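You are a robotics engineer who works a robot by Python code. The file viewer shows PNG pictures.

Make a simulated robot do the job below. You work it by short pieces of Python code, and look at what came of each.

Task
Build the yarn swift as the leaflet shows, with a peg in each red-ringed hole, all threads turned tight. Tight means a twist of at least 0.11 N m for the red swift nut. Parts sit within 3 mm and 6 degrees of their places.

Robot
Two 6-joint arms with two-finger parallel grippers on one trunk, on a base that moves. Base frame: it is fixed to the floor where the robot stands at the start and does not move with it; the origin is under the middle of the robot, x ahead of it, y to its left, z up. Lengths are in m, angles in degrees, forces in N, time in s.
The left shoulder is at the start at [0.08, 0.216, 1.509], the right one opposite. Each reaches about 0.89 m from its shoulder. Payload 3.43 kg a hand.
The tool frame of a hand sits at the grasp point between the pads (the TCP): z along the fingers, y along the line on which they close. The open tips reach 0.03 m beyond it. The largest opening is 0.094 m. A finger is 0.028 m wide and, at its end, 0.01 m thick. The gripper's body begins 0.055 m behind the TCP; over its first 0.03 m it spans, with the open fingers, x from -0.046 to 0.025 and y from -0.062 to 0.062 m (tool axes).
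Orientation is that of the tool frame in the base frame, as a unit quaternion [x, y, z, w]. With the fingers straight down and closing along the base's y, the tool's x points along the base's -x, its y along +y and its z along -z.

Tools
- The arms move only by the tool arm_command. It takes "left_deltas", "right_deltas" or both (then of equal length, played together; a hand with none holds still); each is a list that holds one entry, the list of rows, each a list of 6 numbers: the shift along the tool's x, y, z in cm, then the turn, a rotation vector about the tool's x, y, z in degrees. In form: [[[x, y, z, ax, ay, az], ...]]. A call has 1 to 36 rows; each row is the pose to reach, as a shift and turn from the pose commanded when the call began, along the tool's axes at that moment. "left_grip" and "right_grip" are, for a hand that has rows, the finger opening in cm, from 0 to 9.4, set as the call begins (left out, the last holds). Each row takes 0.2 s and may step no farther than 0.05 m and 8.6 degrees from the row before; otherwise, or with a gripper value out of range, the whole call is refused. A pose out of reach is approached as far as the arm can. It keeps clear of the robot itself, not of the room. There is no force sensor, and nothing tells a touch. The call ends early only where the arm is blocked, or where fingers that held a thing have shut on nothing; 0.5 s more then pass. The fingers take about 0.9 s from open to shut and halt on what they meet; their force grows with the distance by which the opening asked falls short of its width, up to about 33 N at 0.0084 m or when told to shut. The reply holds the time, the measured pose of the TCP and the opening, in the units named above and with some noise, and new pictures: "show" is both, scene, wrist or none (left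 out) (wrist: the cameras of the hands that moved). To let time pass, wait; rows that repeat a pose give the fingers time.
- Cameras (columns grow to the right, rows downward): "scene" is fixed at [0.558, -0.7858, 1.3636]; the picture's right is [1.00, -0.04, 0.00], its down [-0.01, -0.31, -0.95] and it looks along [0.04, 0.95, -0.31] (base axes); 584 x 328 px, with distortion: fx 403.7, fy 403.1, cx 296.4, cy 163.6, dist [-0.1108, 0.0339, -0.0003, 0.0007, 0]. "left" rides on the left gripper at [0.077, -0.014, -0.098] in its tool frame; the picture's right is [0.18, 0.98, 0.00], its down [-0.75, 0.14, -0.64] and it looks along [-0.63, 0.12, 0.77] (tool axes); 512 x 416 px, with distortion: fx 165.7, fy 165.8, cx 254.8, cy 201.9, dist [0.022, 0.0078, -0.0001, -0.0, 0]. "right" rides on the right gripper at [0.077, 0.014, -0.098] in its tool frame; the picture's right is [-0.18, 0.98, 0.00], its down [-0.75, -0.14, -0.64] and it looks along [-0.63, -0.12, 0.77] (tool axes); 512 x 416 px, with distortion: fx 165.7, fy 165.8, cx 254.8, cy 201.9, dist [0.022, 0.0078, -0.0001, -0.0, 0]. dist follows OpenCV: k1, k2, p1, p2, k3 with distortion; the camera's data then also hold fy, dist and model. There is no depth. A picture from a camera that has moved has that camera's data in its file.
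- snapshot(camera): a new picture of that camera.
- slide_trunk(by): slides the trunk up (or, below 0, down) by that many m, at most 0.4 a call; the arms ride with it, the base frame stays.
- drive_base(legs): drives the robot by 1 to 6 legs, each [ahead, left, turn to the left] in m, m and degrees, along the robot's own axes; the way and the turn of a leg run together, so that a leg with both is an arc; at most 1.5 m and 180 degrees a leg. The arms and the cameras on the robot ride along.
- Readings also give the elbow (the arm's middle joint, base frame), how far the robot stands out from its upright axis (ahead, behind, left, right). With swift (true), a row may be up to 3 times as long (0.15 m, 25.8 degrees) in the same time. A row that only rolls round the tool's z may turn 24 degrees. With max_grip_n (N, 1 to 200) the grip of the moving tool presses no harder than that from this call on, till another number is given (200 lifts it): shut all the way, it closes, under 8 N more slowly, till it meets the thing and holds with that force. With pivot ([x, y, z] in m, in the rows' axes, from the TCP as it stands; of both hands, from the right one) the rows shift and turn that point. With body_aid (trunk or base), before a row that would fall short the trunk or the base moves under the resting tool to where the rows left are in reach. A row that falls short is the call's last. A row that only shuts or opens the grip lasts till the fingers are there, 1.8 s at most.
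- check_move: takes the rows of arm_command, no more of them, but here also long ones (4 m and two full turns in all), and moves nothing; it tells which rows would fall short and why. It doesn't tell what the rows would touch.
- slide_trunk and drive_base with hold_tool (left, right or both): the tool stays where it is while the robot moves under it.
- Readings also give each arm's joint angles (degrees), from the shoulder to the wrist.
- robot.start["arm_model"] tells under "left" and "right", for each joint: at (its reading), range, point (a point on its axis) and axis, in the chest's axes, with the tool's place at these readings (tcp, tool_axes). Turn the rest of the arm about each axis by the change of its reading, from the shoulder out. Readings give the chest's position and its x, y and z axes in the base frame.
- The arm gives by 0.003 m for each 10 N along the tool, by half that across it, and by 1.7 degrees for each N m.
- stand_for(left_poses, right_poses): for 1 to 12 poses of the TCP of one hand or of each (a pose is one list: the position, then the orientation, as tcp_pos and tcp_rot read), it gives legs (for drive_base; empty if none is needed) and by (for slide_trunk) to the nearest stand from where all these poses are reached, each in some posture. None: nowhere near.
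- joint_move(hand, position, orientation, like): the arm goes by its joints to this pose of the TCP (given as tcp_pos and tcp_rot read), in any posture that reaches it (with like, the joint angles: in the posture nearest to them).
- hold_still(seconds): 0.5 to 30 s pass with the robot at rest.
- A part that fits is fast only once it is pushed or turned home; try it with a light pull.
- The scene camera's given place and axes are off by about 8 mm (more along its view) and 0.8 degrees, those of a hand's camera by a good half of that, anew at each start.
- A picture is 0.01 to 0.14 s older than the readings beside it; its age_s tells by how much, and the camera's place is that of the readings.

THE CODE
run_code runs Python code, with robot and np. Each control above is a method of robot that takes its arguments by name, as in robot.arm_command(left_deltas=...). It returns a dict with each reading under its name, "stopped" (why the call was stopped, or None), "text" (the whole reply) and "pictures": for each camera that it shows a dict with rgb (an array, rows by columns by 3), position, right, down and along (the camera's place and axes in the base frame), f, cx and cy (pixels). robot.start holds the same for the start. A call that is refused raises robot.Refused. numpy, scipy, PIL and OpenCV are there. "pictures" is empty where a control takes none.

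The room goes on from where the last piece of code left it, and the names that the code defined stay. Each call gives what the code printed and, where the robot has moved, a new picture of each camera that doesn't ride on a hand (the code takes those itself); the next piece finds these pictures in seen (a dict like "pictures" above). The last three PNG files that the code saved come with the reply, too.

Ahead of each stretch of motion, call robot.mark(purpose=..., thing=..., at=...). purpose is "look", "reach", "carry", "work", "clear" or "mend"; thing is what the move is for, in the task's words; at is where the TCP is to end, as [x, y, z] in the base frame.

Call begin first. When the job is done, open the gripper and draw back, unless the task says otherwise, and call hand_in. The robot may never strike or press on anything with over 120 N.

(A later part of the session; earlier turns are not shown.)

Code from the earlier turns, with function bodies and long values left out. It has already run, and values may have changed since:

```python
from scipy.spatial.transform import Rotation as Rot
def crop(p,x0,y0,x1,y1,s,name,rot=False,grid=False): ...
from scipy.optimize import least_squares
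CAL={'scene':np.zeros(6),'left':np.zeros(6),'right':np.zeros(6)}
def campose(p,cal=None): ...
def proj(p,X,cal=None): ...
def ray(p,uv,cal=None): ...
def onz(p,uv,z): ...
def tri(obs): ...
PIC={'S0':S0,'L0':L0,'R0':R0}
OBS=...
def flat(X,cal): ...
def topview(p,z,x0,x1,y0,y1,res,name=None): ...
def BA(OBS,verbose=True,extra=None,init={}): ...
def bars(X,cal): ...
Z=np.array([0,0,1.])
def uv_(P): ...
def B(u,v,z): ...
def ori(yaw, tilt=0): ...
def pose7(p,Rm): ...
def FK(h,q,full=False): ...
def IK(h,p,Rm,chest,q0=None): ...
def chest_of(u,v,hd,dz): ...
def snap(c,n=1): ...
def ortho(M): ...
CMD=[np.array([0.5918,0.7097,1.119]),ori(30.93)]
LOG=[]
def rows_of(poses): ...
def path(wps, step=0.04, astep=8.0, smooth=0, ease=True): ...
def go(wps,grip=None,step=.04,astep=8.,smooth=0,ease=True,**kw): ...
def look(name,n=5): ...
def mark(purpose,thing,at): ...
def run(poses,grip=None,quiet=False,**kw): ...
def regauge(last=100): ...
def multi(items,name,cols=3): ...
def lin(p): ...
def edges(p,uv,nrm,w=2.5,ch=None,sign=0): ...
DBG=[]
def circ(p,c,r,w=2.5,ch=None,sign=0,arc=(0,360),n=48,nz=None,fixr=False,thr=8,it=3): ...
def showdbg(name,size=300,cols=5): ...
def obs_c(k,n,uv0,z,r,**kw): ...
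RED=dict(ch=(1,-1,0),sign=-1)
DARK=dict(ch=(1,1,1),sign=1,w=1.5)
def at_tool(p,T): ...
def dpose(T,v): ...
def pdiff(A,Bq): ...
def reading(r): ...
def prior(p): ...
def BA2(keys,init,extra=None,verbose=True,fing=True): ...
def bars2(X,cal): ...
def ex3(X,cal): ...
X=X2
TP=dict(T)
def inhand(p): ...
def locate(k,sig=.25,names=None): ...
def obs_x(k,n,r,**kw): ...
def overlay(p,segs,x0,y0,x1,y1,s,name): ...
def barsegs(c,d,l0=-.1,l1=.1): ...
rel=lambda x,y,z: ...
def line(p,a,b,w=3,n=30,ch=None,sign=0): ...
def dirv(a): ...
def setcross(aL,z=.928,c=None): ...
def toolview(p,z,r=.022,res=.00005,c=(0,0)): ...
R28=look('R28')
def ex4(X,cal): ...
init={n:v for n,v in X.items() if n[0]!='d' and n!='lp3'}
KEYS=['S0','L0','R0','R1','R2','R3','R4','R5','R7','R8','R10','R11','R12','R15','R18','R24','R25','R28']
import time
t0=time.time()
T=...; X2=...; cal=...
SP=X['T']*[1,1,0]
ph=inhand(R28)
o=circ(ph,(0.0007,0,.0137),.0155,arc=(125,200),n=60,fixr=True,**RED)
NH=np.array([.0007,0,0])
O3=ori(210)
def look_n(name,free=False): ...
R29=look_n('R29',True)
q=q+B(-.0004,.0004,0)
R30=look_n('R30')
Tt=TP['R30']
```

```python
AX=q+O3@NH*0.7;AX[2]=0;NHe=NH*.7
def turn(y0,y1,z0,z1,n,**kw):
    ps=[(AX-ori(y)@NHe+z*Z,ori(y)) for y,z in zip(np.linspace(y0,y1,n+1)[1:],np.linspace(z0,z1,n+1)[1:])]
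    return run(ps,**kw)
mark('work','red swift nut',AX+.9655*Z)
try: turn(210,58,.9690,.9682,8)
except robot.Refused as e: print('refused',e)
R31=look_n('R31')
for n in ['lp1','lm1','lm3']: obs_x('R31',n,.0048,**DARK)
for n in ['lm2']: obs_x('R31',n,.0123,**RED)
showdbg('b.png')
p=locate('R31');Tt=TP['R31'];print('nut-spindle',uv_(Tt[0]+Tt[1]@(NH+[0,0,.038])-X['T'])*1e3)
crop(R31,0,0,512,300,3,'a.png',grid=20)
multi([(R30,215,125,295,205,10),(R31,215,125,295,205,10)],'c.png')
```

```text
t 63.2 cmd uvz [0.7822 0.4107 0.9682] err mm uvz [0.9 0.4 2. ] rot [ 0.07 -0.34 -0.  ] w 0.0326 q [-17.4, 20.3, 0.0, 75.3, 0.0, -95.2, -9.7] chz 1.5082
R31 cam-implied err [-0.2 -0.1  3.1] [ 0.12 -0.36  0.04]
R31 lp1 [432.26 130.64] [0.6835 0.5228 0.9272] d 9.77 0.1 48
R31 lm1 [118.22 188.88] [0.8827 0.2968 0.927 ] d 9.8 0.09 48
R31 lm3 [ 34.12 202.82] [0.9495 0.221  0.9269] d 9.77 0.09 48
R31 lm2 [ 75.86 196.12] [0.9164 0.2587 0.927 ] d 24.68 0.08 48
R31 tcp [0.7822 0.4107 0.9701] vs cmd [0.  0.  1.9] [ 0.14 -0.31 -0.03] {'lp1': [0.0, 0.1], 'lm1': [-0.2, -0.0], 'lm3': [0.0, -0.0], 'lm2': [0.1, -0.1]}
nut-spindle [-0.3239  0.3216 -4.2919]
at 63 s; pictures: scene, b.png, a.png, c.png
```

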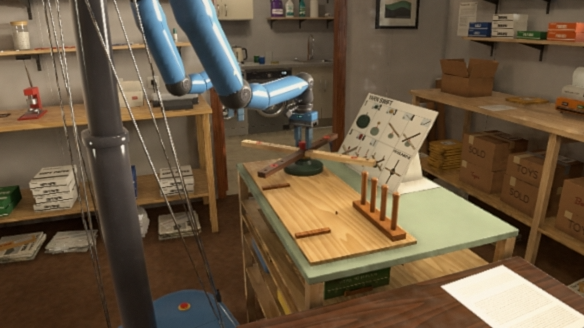

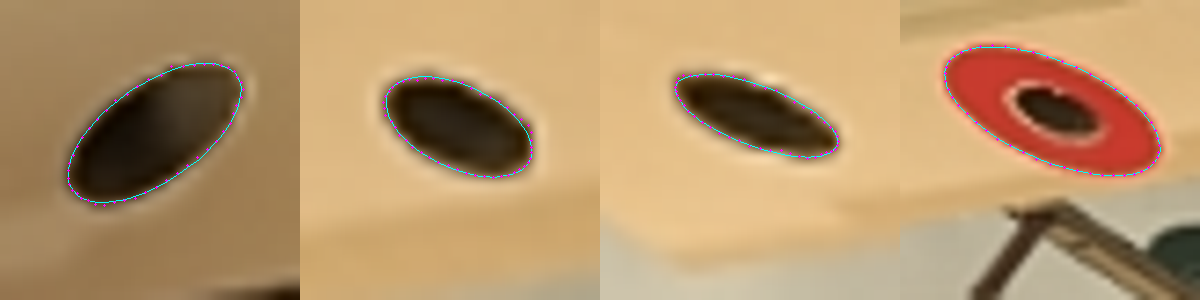

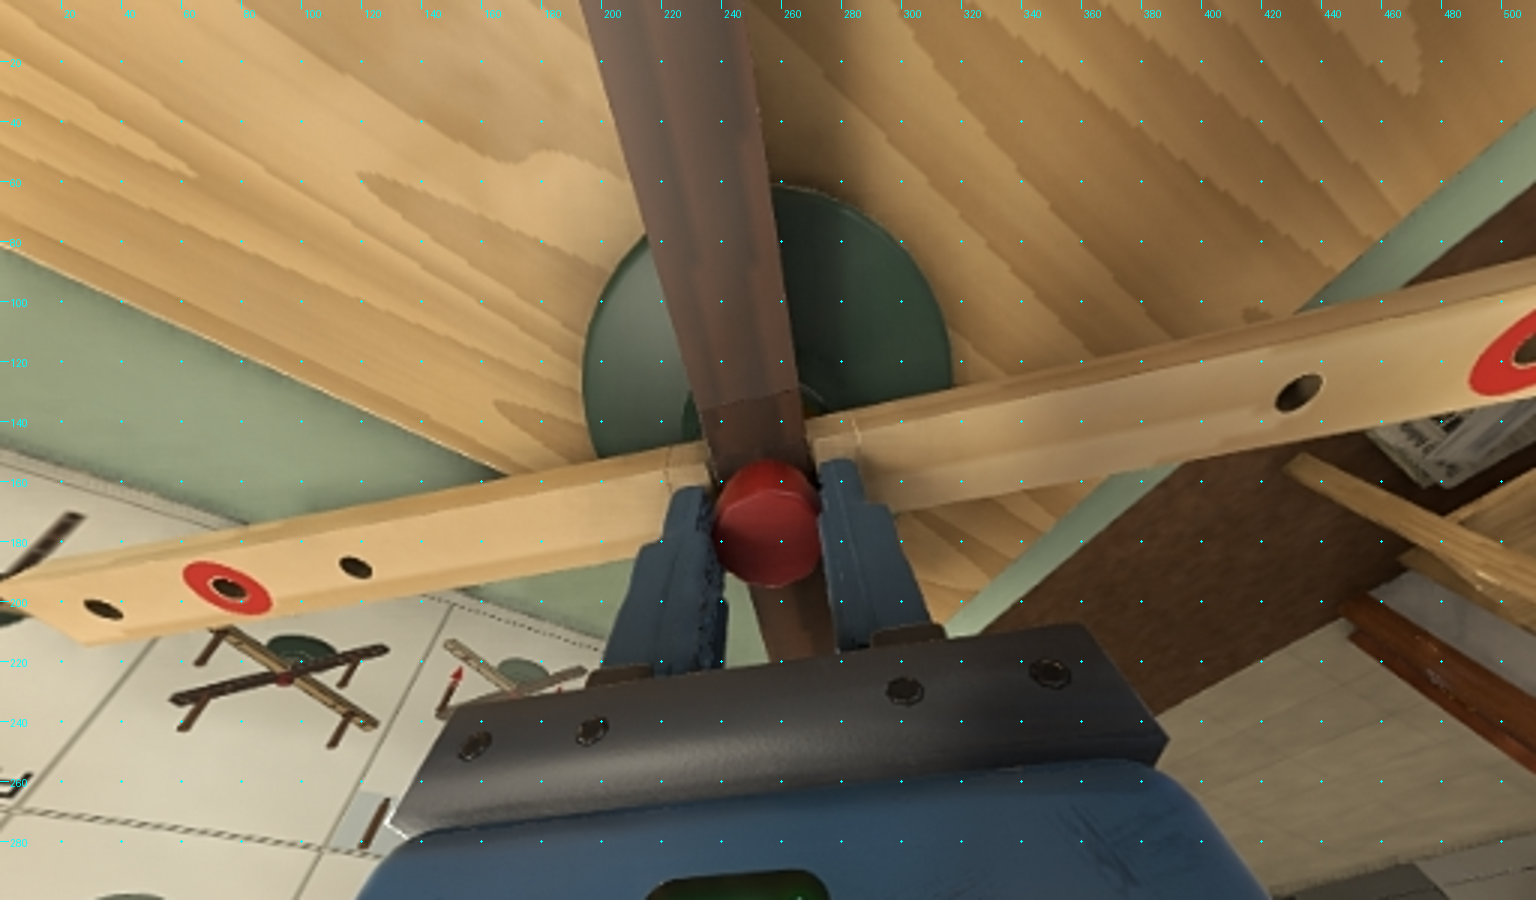

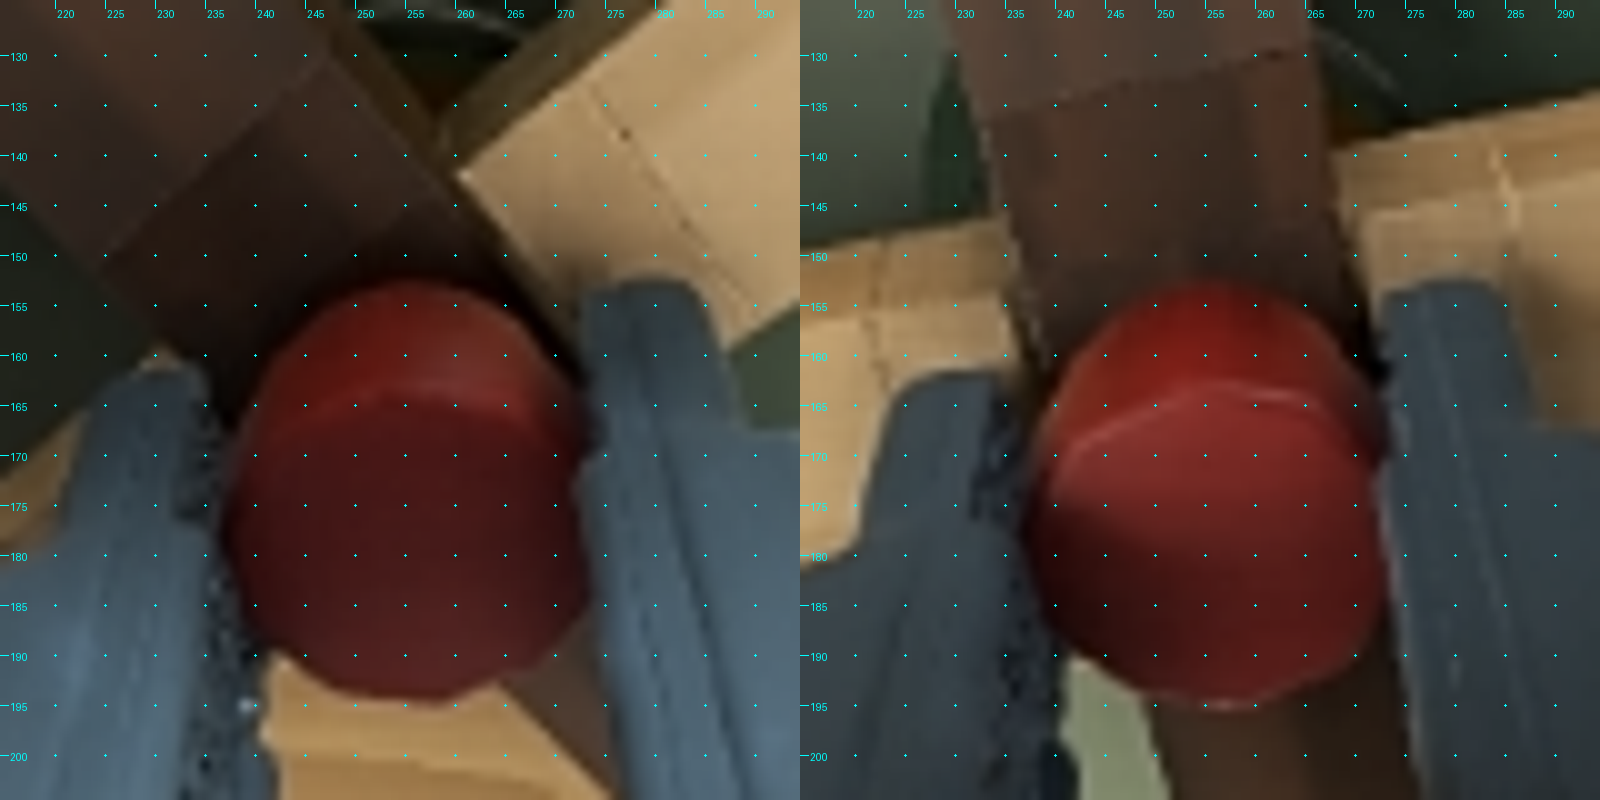

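```python
setcross(148.3,.9272)
def auto(k,names=None,verbose=False):
    p=at_tool(PIC[k],prior(PIC[k])[0])
    for n in names or [a+b+c for a in 'ld' for b in 'pm' for c in '123']:
        o,Rm=campose(p)
        if (X[n]-o)@Rm[:,2]<.02: continue
        u,v=proj(p,X[n])
        if not(10<u<500 and 10<v<380): continue
        if 120<u<400 and v>230-(u-150)*.13-8: continue
        if v>250 and 70<u<480: continue
        if 190<u<320 and v>148: continue
        try: oo=circ(p,X[n],.0123,**RED) if n[2]=='2' else circ(p,X[n],.0048,**DARK)
        except Exception as e: continue
        if verbose: print(n,oo[0].round(1),uv_(oo[1]),oo[2:])
        if oo[3]<.2 and oo[4]>35: OBS[k][n]=tuple(oo[0])
    DBG.clear()
turn(58,-114,.9682,.9672,8)
R32=look_n('R32');auto('R32')
p=locate('R32');Tt=TP['R32'];print('nut-spindle',uv_(Tt[0]+Tt[1]@(NH+[0,0,.038])-X['T'])*1e3)
multi([(R31,215,125,295,205,10),(R32,215,125,295,205,10)],'c.png')
```

```text
t 65.2 cmd uvz [0.7815 0.41   0.9672] err mm uvz [0.1 0.3 2.4] rot [-0.11 -0.03  0.17] w 0.0326 q [-17.3, 20.5, 0.0, 74.8, 0.0, -95.3, 162.0] chz 1.5091
R32 cam-implied err [1.7 0.5 1.8] [-0.1  -0.05  0.2 ]
R32 tcp [0.7821 0.4103 0.9695] vs cmd [0.6 0.3 2.3] [-0.1  -0.03  0.23] {'lp1': [-0.3, 0.1], 'lp2': [0.2, -0.0], 'lm1': [0.2, 0.1], 'lm2': [-0.1, -0.1]}
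nut-spindle [ 0.35    0.7429 -4.8767]
at 65 s; pictures: scene, c.png
```

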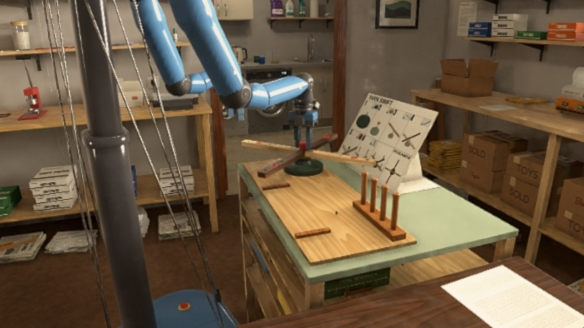

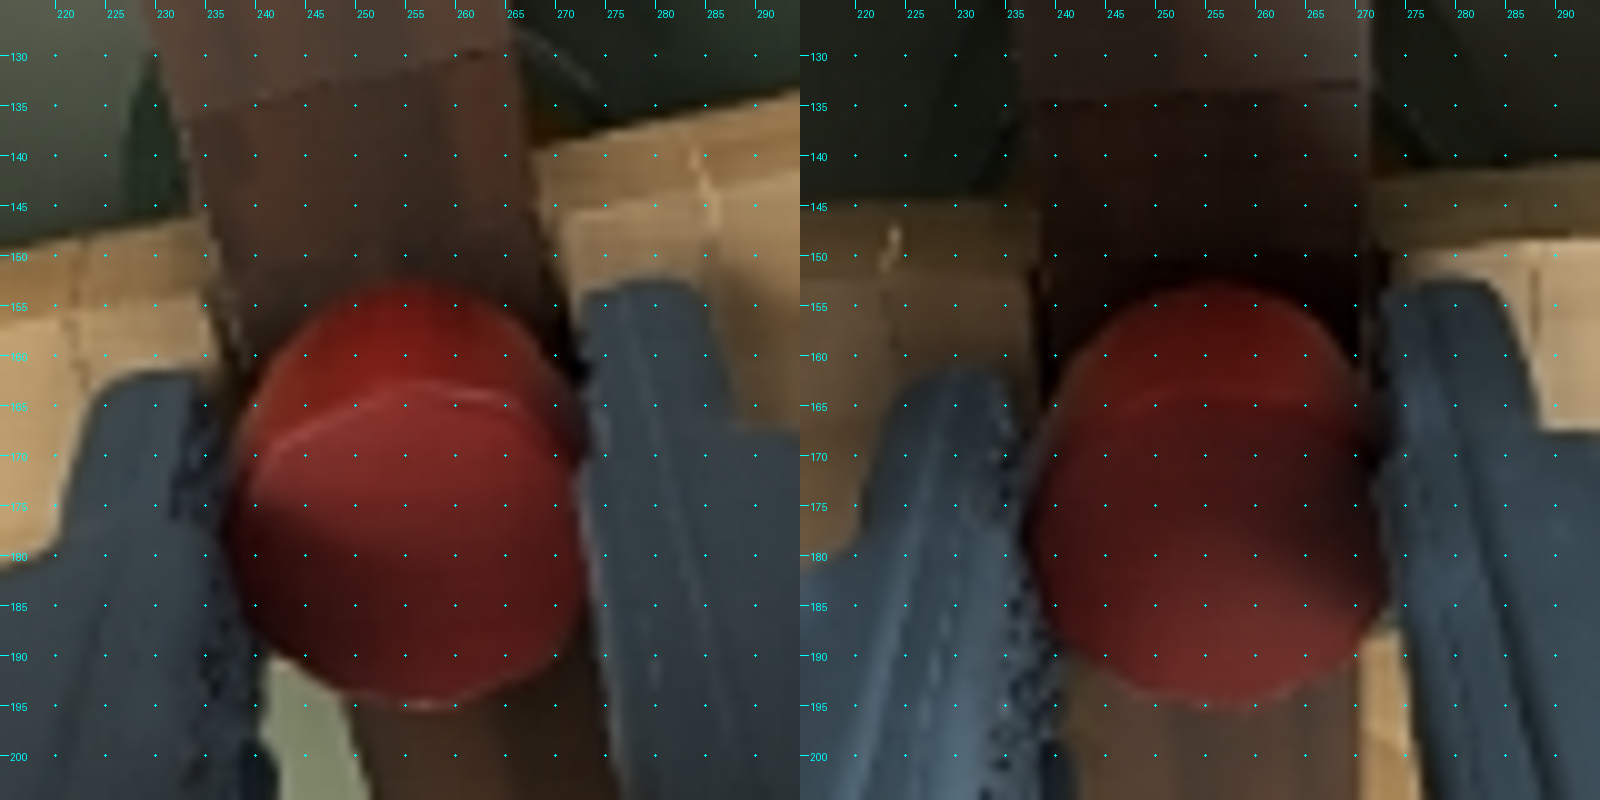

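```python
AX=B(.7819,.4099,0);NHe=np.zeros(3)
def rewind(y0,y1,z,force):
    n=int(np.ceil(abs(y1-y0)/23.5))
    ps=[(AX+z*Z,ori(y0))]*3+[(AX+z*Z,ori(y)) for y in np.linspace(y0,y1,n+1)[1:]]
    run(ps,grip=4.5);LOG[-1]['free']=False
def nutz(k):
    p=locate(k);Tt=TP[k];out=[]
    a=np.degrees(np.arctan2(Tt[1][1,0],Tt[1][0,0]))-17
    o=circ(p,SP+(Tt[0][2]-.038)*Z,.0125,arc=(a-60,a+40),fixr=True,w=3,**RED);DBG.clear()
    oo,d=ray(p,o[0]);t=((SP-oo)[:2]@d[:2])/(d[:2]@d[:2]);print('nut bottom z',(oo+t*d)[2].round(4),o[0],o[3])
for k in ['R30','R31','R32']: nutz(k)
rewind(-114,210,.9692,8)
R33=look_n('R33');auto('R33');nutz('R33')
run([(AX+.9692*Z,ori(210))],grip=0,max_grip_n=8);LOG[-1]['free']=False
turn(210,48,.9685,.9675,7)
R34=look_n('R34');auto('R34');nutz('R34')
multi([(R33,215,125,295,205,10),(R34,215,125,295,205,10)],'c.png')
```

```text
R30 tcp [0.782  0.41   0.9709] vs cmd [ 0.6 -0.2  1.4] [-0.07 -0.06  0.02] {'lp1': [0.0, 0.1], 'lm1': [-0.1, -0.1], 'BT': [0.1, 0.3]}
nut bottom z 0.9292 [255.7895 165.4918] 0.18639463167992426
R31 tcp [0.782  0.4109 0.9702] vs cmd [-0.1  0.3  2. ] [ 0.13 -0.32 -0.02] {'lp1': [0.0, 0.0], 'lm1': [-0.1, 0.0], 'lm3': [-0.0, 0.0], 'lm2': [0.2, -0.1]}
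nut bottom z 0.9292 [255.8361 165.4746] 0.12218373731532063
R32 tcp [0.7821 0.4103 0.9695] vs cmd [0.6 0.3 2.3] [-0.1  -0.03  0.23] {'lp1': [-0.3, 0.1], 'lp2': [0.2, -0.0], 'lm1': [0.2, 0.1], 'lm2': [-0.1, -0.1]}
nut bottom z 0.9273 [256.101  165.4921] 0.09963729336380552
Traceback (most recent call last):
  File "code50", line 13, in <module>
    rewind(-114,210,.9692,8)
    ~~~~~~^^^^^^^^^^^^^^^^^^
  File "code50", line 6, in rewind
    run(ps,grip=4.5);LOG[-1]['free']=False
    ~~~^^^^^^^^^^^^^
  File "code15", line 5, in run
    if 'every row is in reach' not in c['text']: raise RuntimeError(c['text'])
                                                 ^^^^^^^^^^^^^^^^^^^^^^^^^^^^^
RuntimeError: right hand would fall short: row 11, 12, 13, 14, 15, 16, 17 (row 11: joint 6 at its end (1 is at the shoulder); short by 0.001 m and 164.0 degrees; another posture of the arm reaches the last pose; with body_aid the robot looks for a place from which the rows are in reach)
at 65 s; pictures: scene
```

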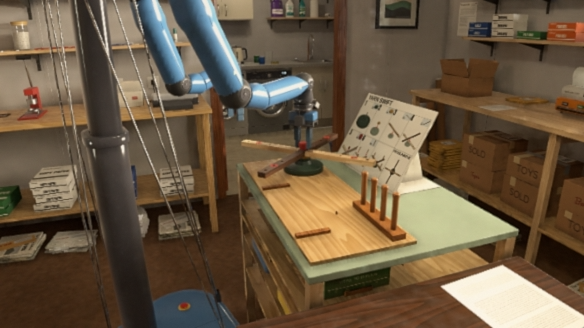

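```python
def rows_of(poses):
    p0,Rm0=CMD;out=[];prev=np.zeros(3)
    for p,Rm in poses:
        v=Rot.from_matrix(Rm0.T@Rm).as_rotvec(degrees=True);n=np.linalg.norm(v)
        if n>1e-6:
            v2=v-360*v/n
            if np.linalg.norm(v2-prev)<np.linalg.norm(v-prev): v=v2
        prev=v;out.append([float(x) for x in np.r_[Rm0.T@(p-p0)*100,v]])
    return out
def nutz(k):
    p=locate(k);Tt=TP[k]
    a=np.degrees(np.arctan2(Tt[1][1,0],Tt[1][0,0]))-17
    o=circ(p,SP+(Tt[0][2]-.038)*Z,.0143,arc=(a-60,a+40),fixr=True,w=3,**RED);DBG.clear()
    oo,d=ray(p,o[0]);t=((SP-oo)[:2]@d[:2])/(d[:2]@d[:2]);print('nut bottom z',(oo+t*d)[2].round(4),o[0],o[3])
for k in ['R30','R31','R32']: nutz(k)
rewind(-114,210,.9692,8)
R33=look_n('R33');auto('R33');nutz('R33')
run([(AX+.9692*Z,ori(210))],grip=0,max_grip_n=8);LOG[-1]['free']=False
turn(210,48,.9685,.9675,7)
R34=look_n('R34');auto('R34');nutz('R34')
multi([(R33,215,125,295,205,10),(R34,215,125,295,205,10)],'c.png')
```

```text
R30 tcp [0.782  0.41   0.9709] vs cmd [ 0.6 -0.2  1.4] [-0.07 -0.06  0.02] {'lp1': [0.0, 0.1], 'lm1': [-0.1, -0.1], 'BT': [0.1, 0.3]}
nut bottom z 0.9328 [255.9034 167.306 ] 0.1088125172233087
R31 tcp [0.782  0.4109 0.9702] vs cmd [-0.1  0.3  2. ] [ 0.13 -0.32 -0.02] {'lp1': [0.0, 0.0], 'lm1': [-0.1, 0.0], 'lm3': [-0.0, 0.0], 'lm2': [0.2, -0.1]}
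nut bottom z 0.9328 [255.7301 167.348 ] 0.0031869090047091475
R32 tcp [0.7821 0.4103 0.9695] vs cmd [0.6 0.3 2.3] [-0.1  -0.03  0.23] {'lp1': [-0.3, 0.1], 'lp2': [0.2, -0.0], 'lm1': [0.2, 0.1], 'lm2': [-0.1, -0.1]}
nut bottom z 0.9311 [256.182  167.3729] 0.10267133954059403
t 69.1 cmd uvz [0.7819 0.4099 0.9692] err mm uvz [-0.2  0.4 -0.1] rot [-0.23  0.01  0.02] w 0.0447 q [-17.4, 20.4, 0.0, 75.0, -0.2, -95.4, -161.7] chz 1.5085
R33 cam-implied err [ 1.7 -0.4  0.9] [-0.24  0.07  0.02]
Traceback (most recent call last):
  File "code51", line 12, in nutz
    p=locate(k);Tt=TP[k]
  File "code24", line 6, in locate
    s=least_squares(f,np.zeros(6),x_scale=.001,loss='soft_l1',f_scale=2);TP[k]=dpose(T0,s.x);d=pdiff(TP[k],p['cmd'])
  File "code24", line 5, in <lambda>
    f=lambda v:np.r_[v/sg,((proj(at_tool(p,dpose(T0,v)),[X[n] for n in o])-np.array(list(o.values())))/sig).ravel()]
                            ~~~~^^^^^^^^^^^^^^^^^^^^^^^^^^^^^^^^^^^^^^^^^^
  File "code5", line 13, in proj
    q=(X-o)@Rm; x=q[...,0]/q[...,2]; y=q[...,1]/q[...,2]
       ~^~
ValueError: operands could not be broadcast together with shapes (0,) (3,)
at 69 s; pictures: scene
```

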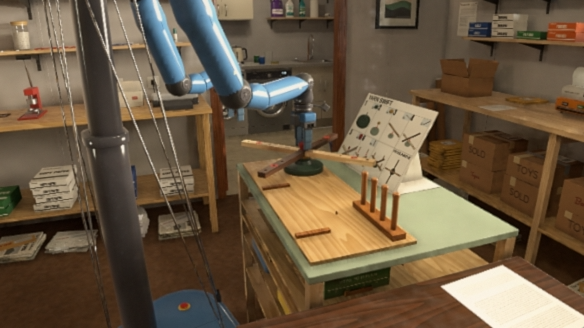

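```python
run([(AX+.9692*Z,ori(210))],grip=0,max_grip_n=8);LOG[-1]['free']=False
turn(210,48,.9685,.9675,7)
R34=look_n('R34');auto('R34');nutz('R34')
multi([(R33,215,125,295,205,10),(R34,215,125,295,205,10)],'c.png')
```

```text
t 70.4 cmd uvz [0.7819 0.4099 0.9692] err mm uvz [-0.2  1.  -0.8] rot [-0.23  0.01  0.02] w 0.0329 q [-17.4, 20.3, 0.0, 75.0, -0.2, -95.3, -161.7] chz 1.5078
t 72.2 cmd uvz [0.7819 0.4099 0.9675] err mm uvz [0.1 1.1 0.4] rot [-0.01  0.11 -0.2 ] w 0.0329 q [-17.3, 20.5, 0.0, 74.6, 0.0, -95.3, 0.4] chz 1.5078
R34 cam-implied err [0.7 1.2 1.1] [-0.07  0.12 -0.1 ]
R34 tcp [0.7819 0.4106 0.9681] vs cmd [-0.   0.7  0.6] [-0.06  0.11 -0.12] {'lp1': [-0.0, -0.1], 'lm1': [-0.0, 0.1], 'lm2': [0.1, -0.1], 'lm3': [-0.1, 0.1]}
nut bottom z 0.9314 [255.8139 168.3843] 0.09344419898612188
at 72 s; pictures: scene, c.png
```

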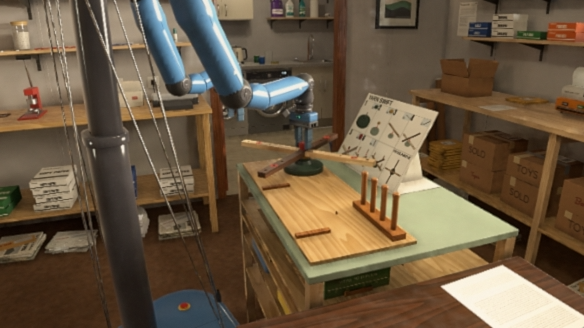

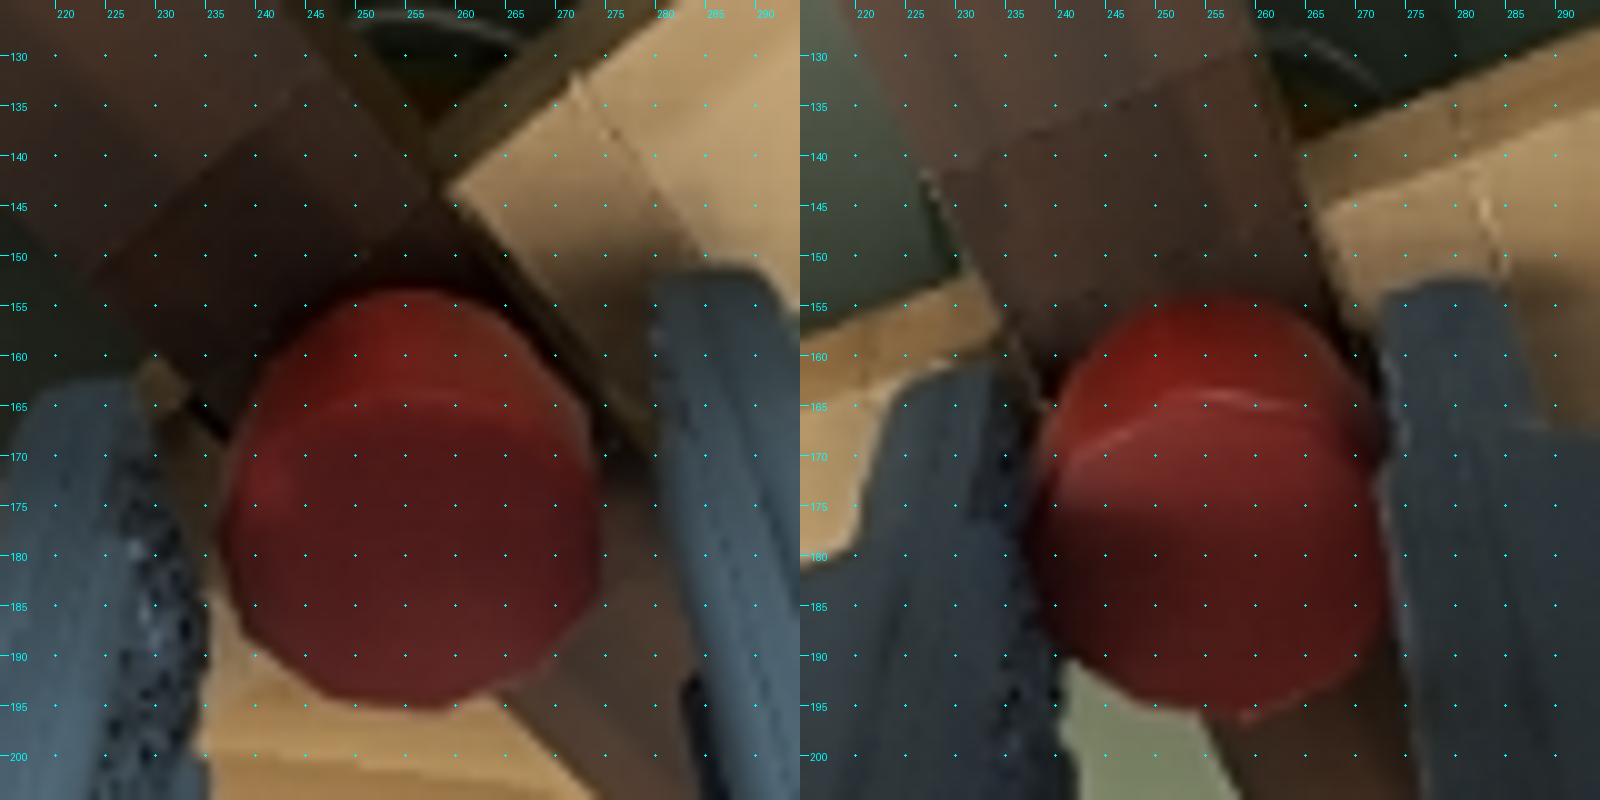

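```python
turn(48,-114,.9675,.9662,7)
R35=look_n('R35');auto('R35');nutz('R35')
def nutang(k,z=None):
    p=PIC[k];ph=inhand(p);z=.0125 if z is None else z
    c=onz(ph,(255.5,181),z);o=circ(ph,c,.0158,arc=(108,218),n=120,fixr=True,w=3,**RED);e=DBG[-1][1];DBG.clear()
    Q=onz(ph,e,z)[:,:2];best=None
    for a0 in range(0,36,6):
        def f(v):
            d=Q-v[:2];an=np.degrees(np.arctan2(d[:,1],d[:,0]));return (np.hypot(*d.T)*np.cos(np.radians((an-v[2])%36-18))-.0156)*1e3
        s=least_squares(f,np.r_[o[1][:2],a0],x_scale=[.001,.001,3],loss='soft_l1',f_scale=.2)
        if best is None or s.cost<best.cost: best=s
    print(k,'vertex angle',round((best.x[2]+18)%36-18,1),'c',best.x[:2]*1e3,'rms',np.std(best.fun).round(3))
for k in ['R28','R30','R31','R32','R33','R34','R35']: nutang(k)
multi([(R32,215,125,295,205,10),(R35,215,125,295,205,10)],'c.png')
```

```text
t 74.1 cmd uvz [0.7819 0.4099 0.9662] err mm uvz [ 0.9 -0.7  1.5] rot [ 0.2  -0.3  -0.65] w 0.0329 q [-17.3, 20.3, 0.0, 74.6, 0.0, -94.8, 162.8] chz 1.5086
R35 cam-implied err [-0.1  0.3 -0. ] [ 0.19 -0.15 -0.59]
R35 tcp [0.7824 0.4103 0.9674] vs cmd [0.5 0.4 1.2] [ 0.2  -0.23 -0.53] {'lp1': [-0.4, 0.1], 'lp2': [0.2, -0.0], 'lm1': [0.1, 0.1], 'lm2': [-0.0, -0.2]}
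nut bottom z 0.9299 [256.085  168.2986] 0.09558163541103204
R28 vertex angle 1.2 c [ 3.2408 -0.0199] rms 0.26
R30 vertex angle 5.3 c [3.0618 0.3724] rms 0.09
R31 vertex angle 1.9 c [ 2.4593 -0.0028] rms 0.169
R32 vertex angle 2.6 c [2.5488 0.4571] rms 0.262
R33 vertex angle 2.9 c [ 2.2227 -0.261 ] rms 0.131
R34 vertex angle 2.1 c [1.1504 0.2468] rms 0.189
R35 vertex angle 3.8 c [1.2723 0.3357] rms 0.173
at 74 s; pictures: scene, c.png
```

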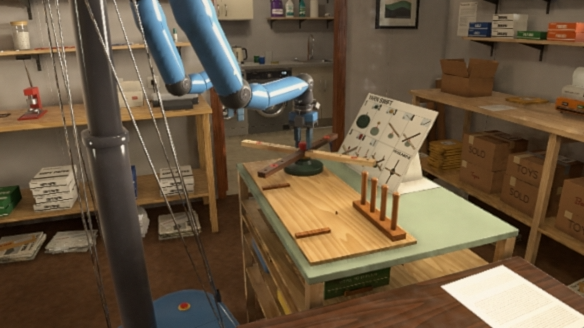

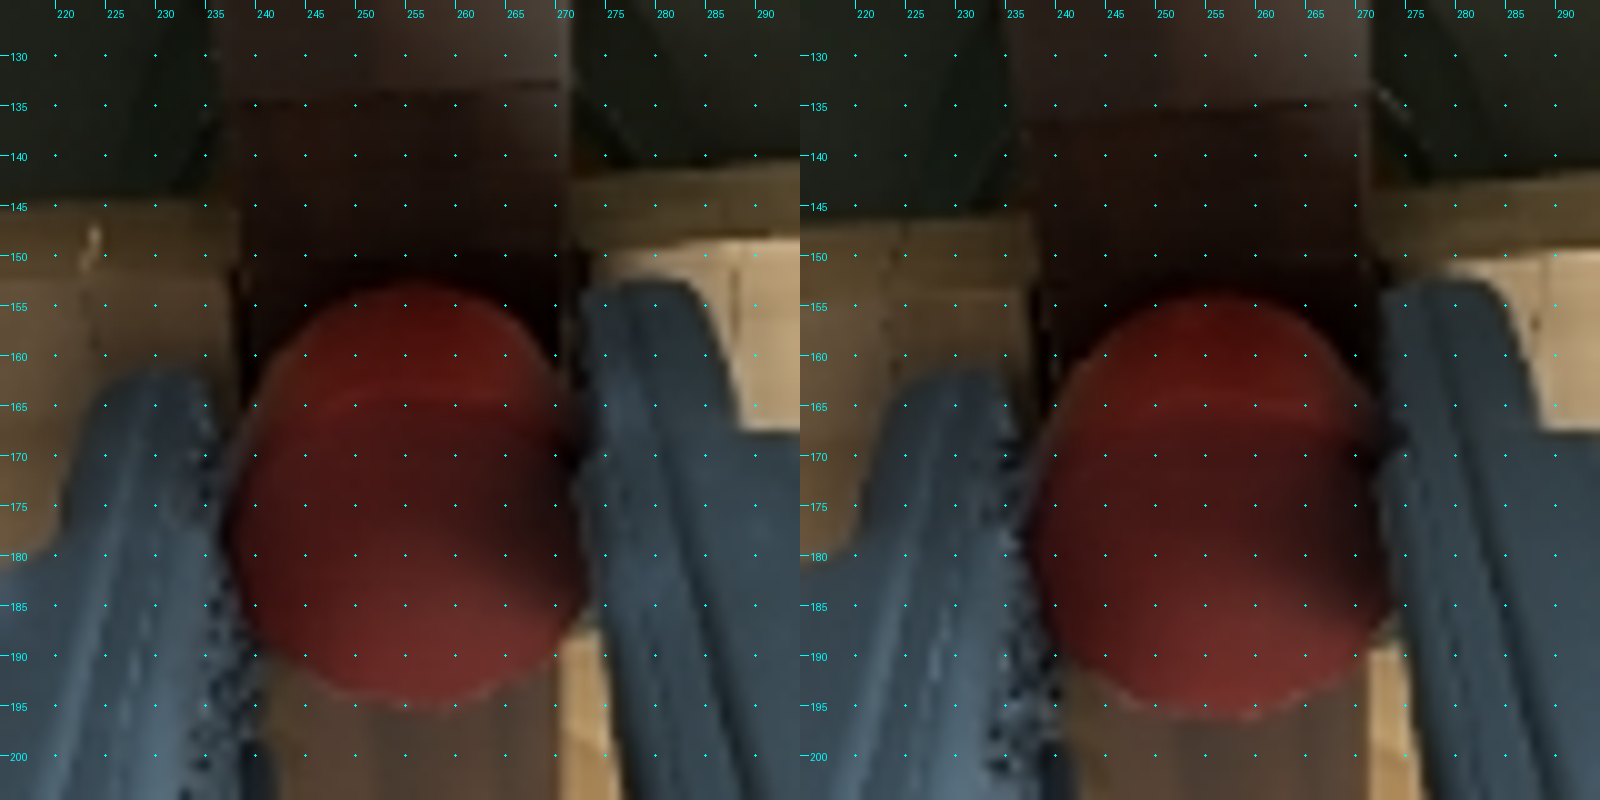

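```python
def nutang(k,z=.0125):
    p=PIC[k];ph=inhand(p)
    c=onz(ph,(255.5,181.5),z);o=circ(ph,c,.0158,arc=(108,218),n=120,fixr=True,w=3,**RED);e=DBG[-1][1];DBG.clear()
    Q=onz(ph,e,z)[:,:2];best=None
    for a0 in range(0,36,6):
        def f(v):
            d=Q-v[:2];an=np.degrees(np.arctan2(d[:,1],d[:,0]));return (np.hypot(*d.T)*np.cos(np.radians((an-v[2])%36-18))-.0156)*1e3
        s=least_squares(f,np.r_[o[1][:2],a0],x_scale=[.001,.001,3],loss='soft_l1',f_scale=.2)
        if best is None or s.cost<best.cost: best=s
    a=(best.x[2]+18)%36-18
    print(k,'vertex angle',round(a,1),'c',best.x[:2]*1e3,'rms',np.std(best.fun).round(3));return a
def crossang(k):
    p=at_tool(PIC[k],prior(PIC[k])[0]);o=OBS[k]
    for b,off in (('l',0),('d',90)):
        ns=[n for n in o if n[0]==b and n[1] in 'pm']
        if len(ns)<2: continue
        s=np.array([(.1+.05*int(n[2]))*(1 if n[1]=='p' else -1) for n in ns]);Q=np.array([onz(p,o[n],.9272) for n in ns])
        d=np.polyfit(s,Q,1)[0];a=np.degrees(np.arctan2(d[1],d[0]))+off;print(k,'cross',round(a,2));return a
    return None
NI=[36]
def check():
    k='R%d'%NI[0];NI[0]+=1;look_n(k);auto(k);nutz(k);a=nutang(k);c=crossang(k)
    return abs(a-3)<4 and c is not None and abs(c-148.3)<.7
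def stroke(z):
    rewind(-114,210,z,8);run([(AX+z*Z,ori(210))],grip=0,max_grip_n=8);LOG[-1]['free']=False
    turn(210,48,z-.0008,z-.0018,7)
    if not check(): return False
    turn(48,-114,z-.0018,z-.0025,7)
    return check()
print(stroke(.968))
multi([(PIC['R%d'%i],215,125,295,205,10) for i in (NI[0]-2,NI[0]-1)],'c.png')
```

```text
t 77.9 cmd uvz [0.7819 0.4099 0.968 ] err mm uvz [ 0.7 -0.3 -0.4] rot [-0.11  0.23  0.38] w 0.0448 q [-17.4, 20.5, 0.0, 74.5, -0.1, -95.2, -161.8] chz 1.5074
t 79.2 cmd uvz [0.7819 0.4099 0.968 ] err mm uvz [ 1.  -0.5 -0.2] rot [-0.22  0.24 -0.2 ] w 0.0327 q [-17.4, 20.6, 0.0, 74.4, 0.0, -95.3, -161.5] chz 1.5074
t 81.0 cmd uvz [0.7819 0.4099 0.9662] err mm uvz [ 1.2 -0.5  1. ] rot [ 0.   0.  -0.2] w 0.0327 q [-17.3, 20.4, 0.0, 74.5, 0.0, -94.8, 0.4] chz 1.5074
R36 cam-implied err [0.2 1.1 1.6] [ 0.01 -0.27 -0.26]
R36 tcp [0.7818 0.4107 0.967 ] vs cmd [-0.1  0.8  0.8] [-0.   -0.14 -0.16] {'lp1': [-0.0, -0.1], 'lm1': [-0.0, 0.1], 'lm2': [0.1, -0.1], 'lm3': [-0.0, 0.1]}
nut bottom z 0.9303 [255.6964 168.2116] 0.09655797673338318
R36 vertex angle 2.8 c [1.3769 0.1785] rms 0.158
R36 cross 148.2
t 82.9 cmd uvz [0.7819 0.4099 0.9655] err mm uvz [0.4 0.6 1.1] rot [ 0.11  0.03 -0.34] w 0.0327 q [-17.3, 20.5, 0.0, 74.3, 0.1, -94.8, 162.5] chz 1.5074
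R37 cam-implied err [0.1 0.5 0.8] [ 0.04  0.12 -0.37]
R37 tcp [0.7825 0.4103 0.9664] vs cmd [0.6 0.4 0.9] [ 0.06  0.06 -0.29] {'lp1': [-0.3, 0.1], 'lp2': [0.3, -0.0], 'lm1': [0.1, 0.1], 'lm2': [-0.1, -0.1]}
nut bottom z 0.9289 [255.8634 168.2015] 0.10123882219585684
R37 vertex angle 1.6 c [1.4516 0.1341] rms 0.237
R37 cross 148.24
True
at 83 s; pictures: scene, c.png
```

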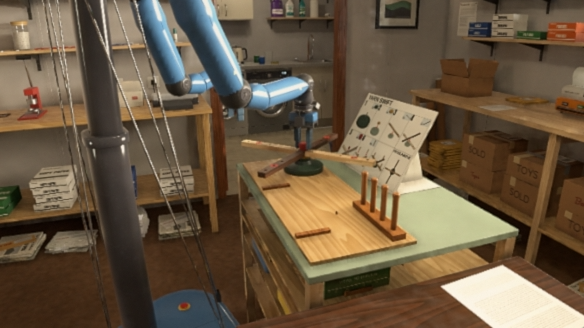

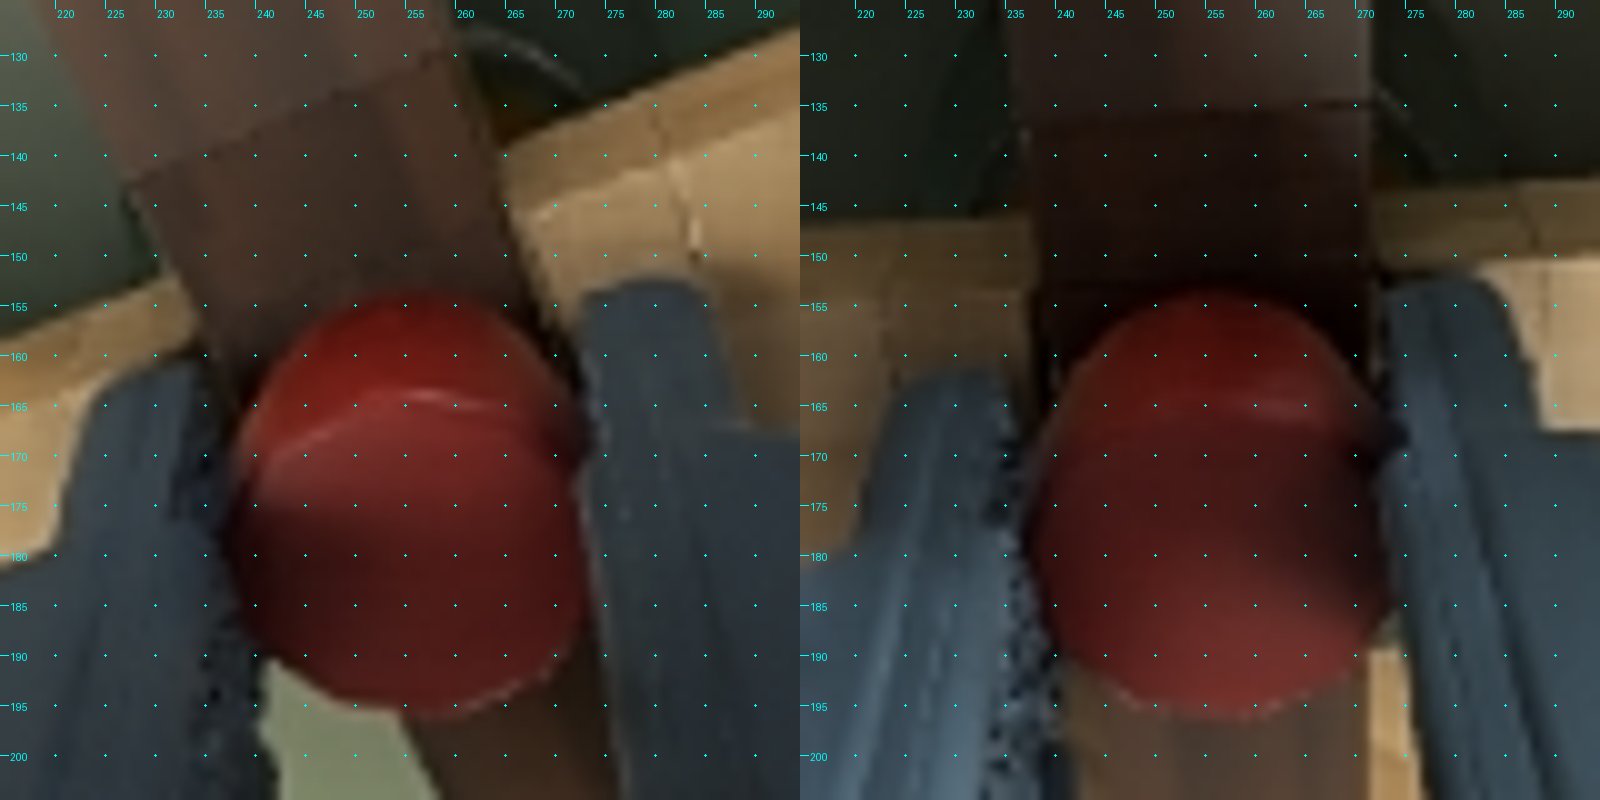

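```python
def stroke(z,F=5):
    rewind(-114,210,z,8);run([(AX+z*Z,ori(210))],grip=0,max_grip_n=F);LOG[-1]['free']=False
    turn(210,48,z-.0005,z-.0014,7)
    if not check(): return False
    turn(48,-114,z-.0014,z-.002,7)
    return check()
print(stroke(.9668))
multi([(PIC['R%d'%i],215,125,295,205,10) for i in (NI[0]-2,NI[0]-1)],'c.png')
```

```text
t 86.7 cmd uvz [0.7819 0.4099 0.9668] err mm uvz [-0.3 -0.9 -0.7] rot [-0.23  0.12  0.27] w 0.0451 q [-17.4, 20.4, 0.0, 74.4, -0.1, -95.0, -161.8] chz 1.5074
t 87.8 cmd uvz [0.7819 0.4099 0.9668] err mm uvz [-0.1 -1.  -0.7] rot [ 0.11 -0.12  0.27] w 0.0331 q [-17.3, 20.3, 0.0, 74.6, 0.2, -94.7, -162.0] chz 1.5074
t 89.8 cmd uvz [0.7819 0.4099 0.9654] err mm uvz [ 0.1 -0.4  0. ] rot [-0.11 -0.01 -0.1 ] w 0.0328 q [-17.4, 20.4, 0.0, 74.1, -0.1, -94.7, 0.4] chz 1.5074
R38 cam-implied err [0.3 0.5 0.1] [-0.17 -0.07 -0.1 ]
R38 tcp [0.7816 0.4103 0.9651] vs cmd [-0.3  0.4 -0.3] [-0.12 -0.02 -0.11] {'lp1': [0.0, 0.0], 'lm1': [-0.1, 0.1], 'lm2': [0.1, -0.2], 'lm3': [-0.0, 0.0]}
nut bottom z 0.9294 [255.8963 169.1815] 0.10825561432533404
R38 vertex angle -16.5 c [ 0.1514 -0.0192] rms 0.164
R38 cross 148.34
False
at 90 s; pictures: scene, c.png
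```

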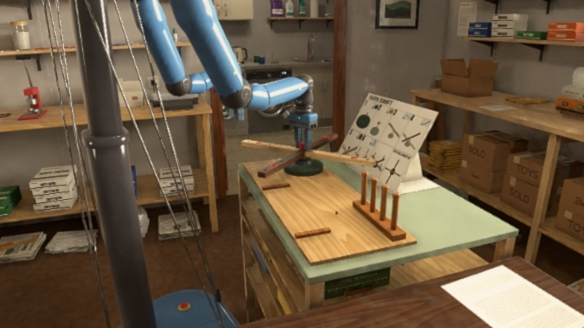

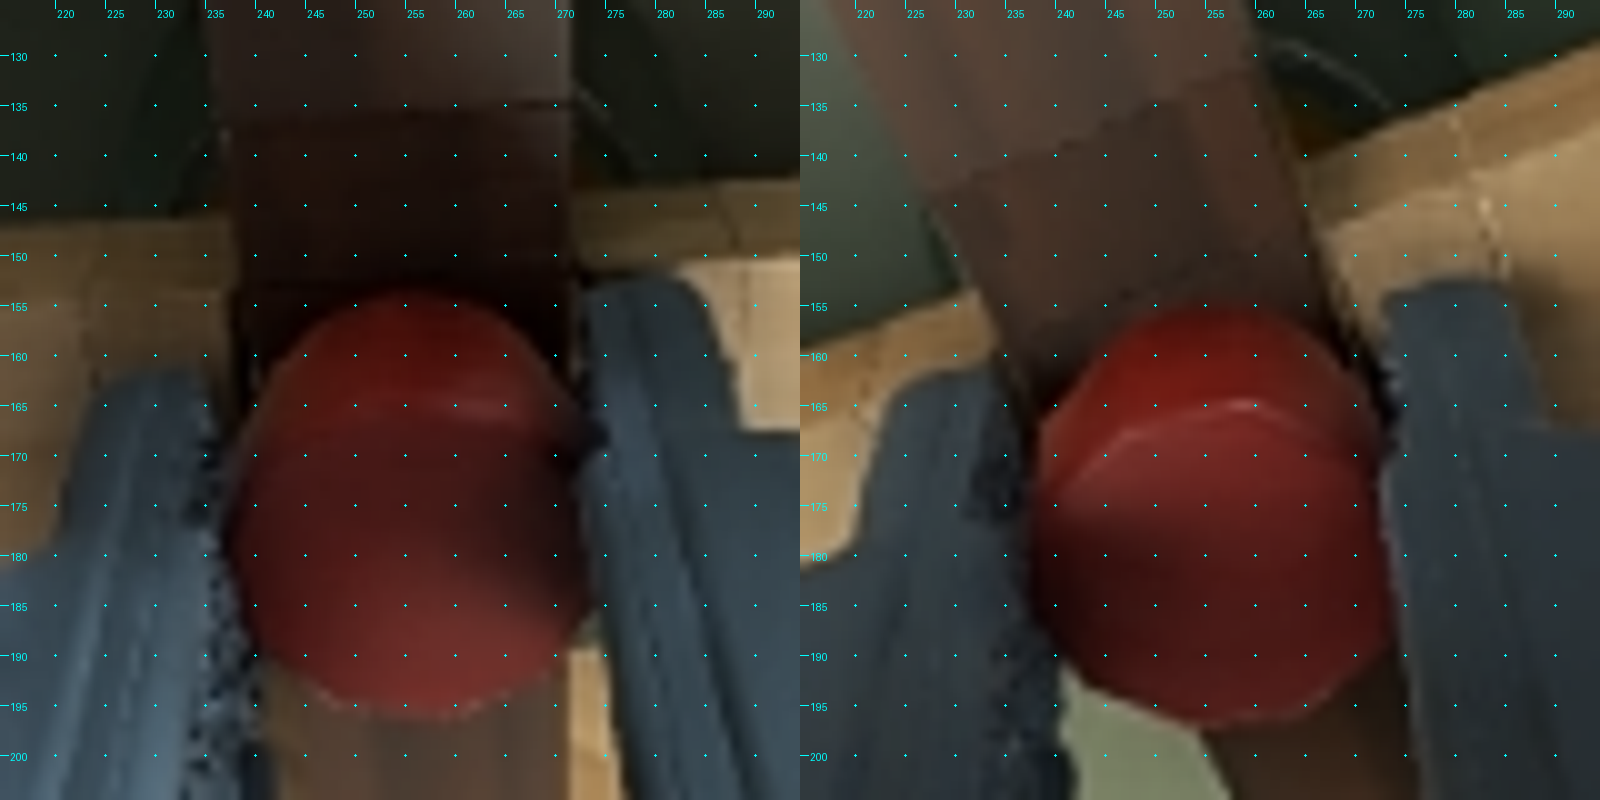

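```python
zc=.9650
ps=[(AX+zc*Z,ori(48))]*3+[(AX+zc*Z,ori(y)) for y in (44,40,36)]
run(ps,grip=0,max_grip_n=10)
check()
multi([(PIC['R%d'%i],215,125,295,205,10) for i in (NI[0]-2,NI[0]-1)],'c.png')
```

```text
t 91.3 cmd uvz [0.7819 0.4099 0.965 ] err mm uvz [ 0.5 -0.1  0.5] rot [-0.12  0.11  0.36] w 0.0327 q [-17.4, 20.6, 0.0, 74.0, -0.1, -94.8, 12.0] chz 1.5074
R39 cam-implied err [0.8 1.5 0.5] [-0.28  0.07  0.39]
R39 tcp [0.7821 0.4106 0.9655] vs cmd [0.2 0.7 0.5] [-0.2   0.09  0.38] {'lp1': [0.0, -0.0]}
nut bottom z 0.9296 [255.9995 168.6678] 0.09833111433621167
R39 vertex angle 8.6 c [0.7042 0.3533] rms 0.153
at 91 s; pictures: scene, c.png
```

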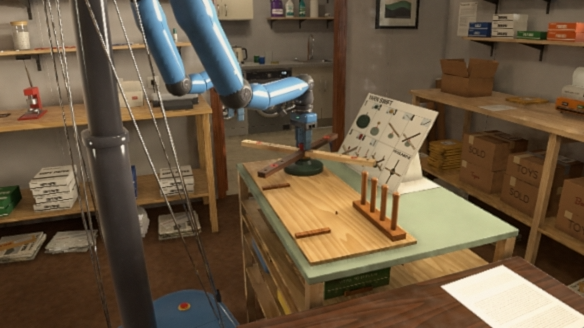

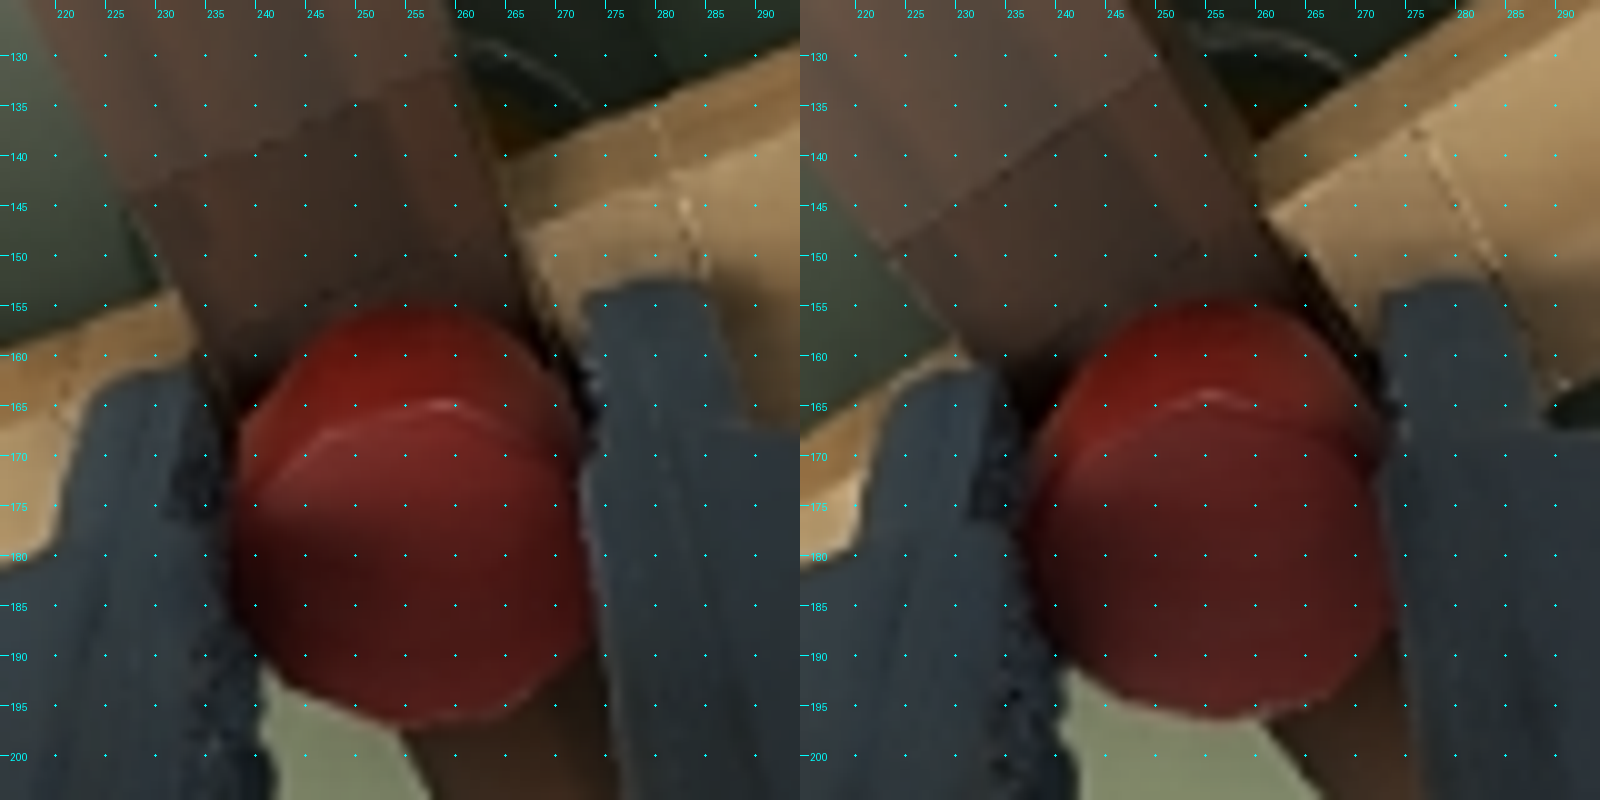

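```python
ps=[(AX+zc*Z,ori(36))]*3+[(AX+zc*Z,ori(y)) for y in (33.7,31.3,29)]
run(ps,grip=0,max_grip_n=18)
k='R40';look_n(k);obs_x(k,'lp1',.0048,fixr=True,**DARK);obs_x(k,'lm1',.0048,fixr=True,**DARK);DBG.clear();nutz(k);nutang(k);crossang(k)
S8=snap('scene',8)
multi([(PIC[k],215,125,295,205,10) for k in ('R39','R40')],'c.png')
overlay(S8,barsegs(SP+.9272*Z,dirv(148.3),-.275,.275)[:2]+barsegs(SP+.9272*Z,dirv(58.3),-.275,.275)[:2],230,120,385,185,10,'a.png')
```

```text
t 92.7 cmd uvz [0.7819 0.4099 0.965 ] err mm uvz [-0.2 -0.6  0.5] rot [0.23 0.1  0.66] w 0.0327 q [-17.3, 20.2, 0.0, 74.5, 0.2, -94.6, 18.5] chz 1.5074
R40 cam-implied err [-0.5 -0.3  1.1] [ 0.18 -0.06  0.63]
R40 lp1 [472.72   4.44] [0.6838 0.5226 0.9272] d 9.6 0.21 28
R40 lm1 [168.07 232.87] [0.8815 0.2963 0.9272] d 9.6 0.1 34
R40 tcp [0.7811 0.41   0.9655] vs cmd [-0.8  0.1  0.5] [0.2  0.01 0.74] {'lp1': [-0.0, -0.1], 'lm1': [0.2, 0.1]}
nut bottom z 0.9286 [256.0802 169.145 ] 0.10180569642821957
R40 vertex angle 4.3 c [0.0624 0.273 ] rms 0.174
R40 cross 148.14
at 93 s; pictures: scene, c.png, a.png
```

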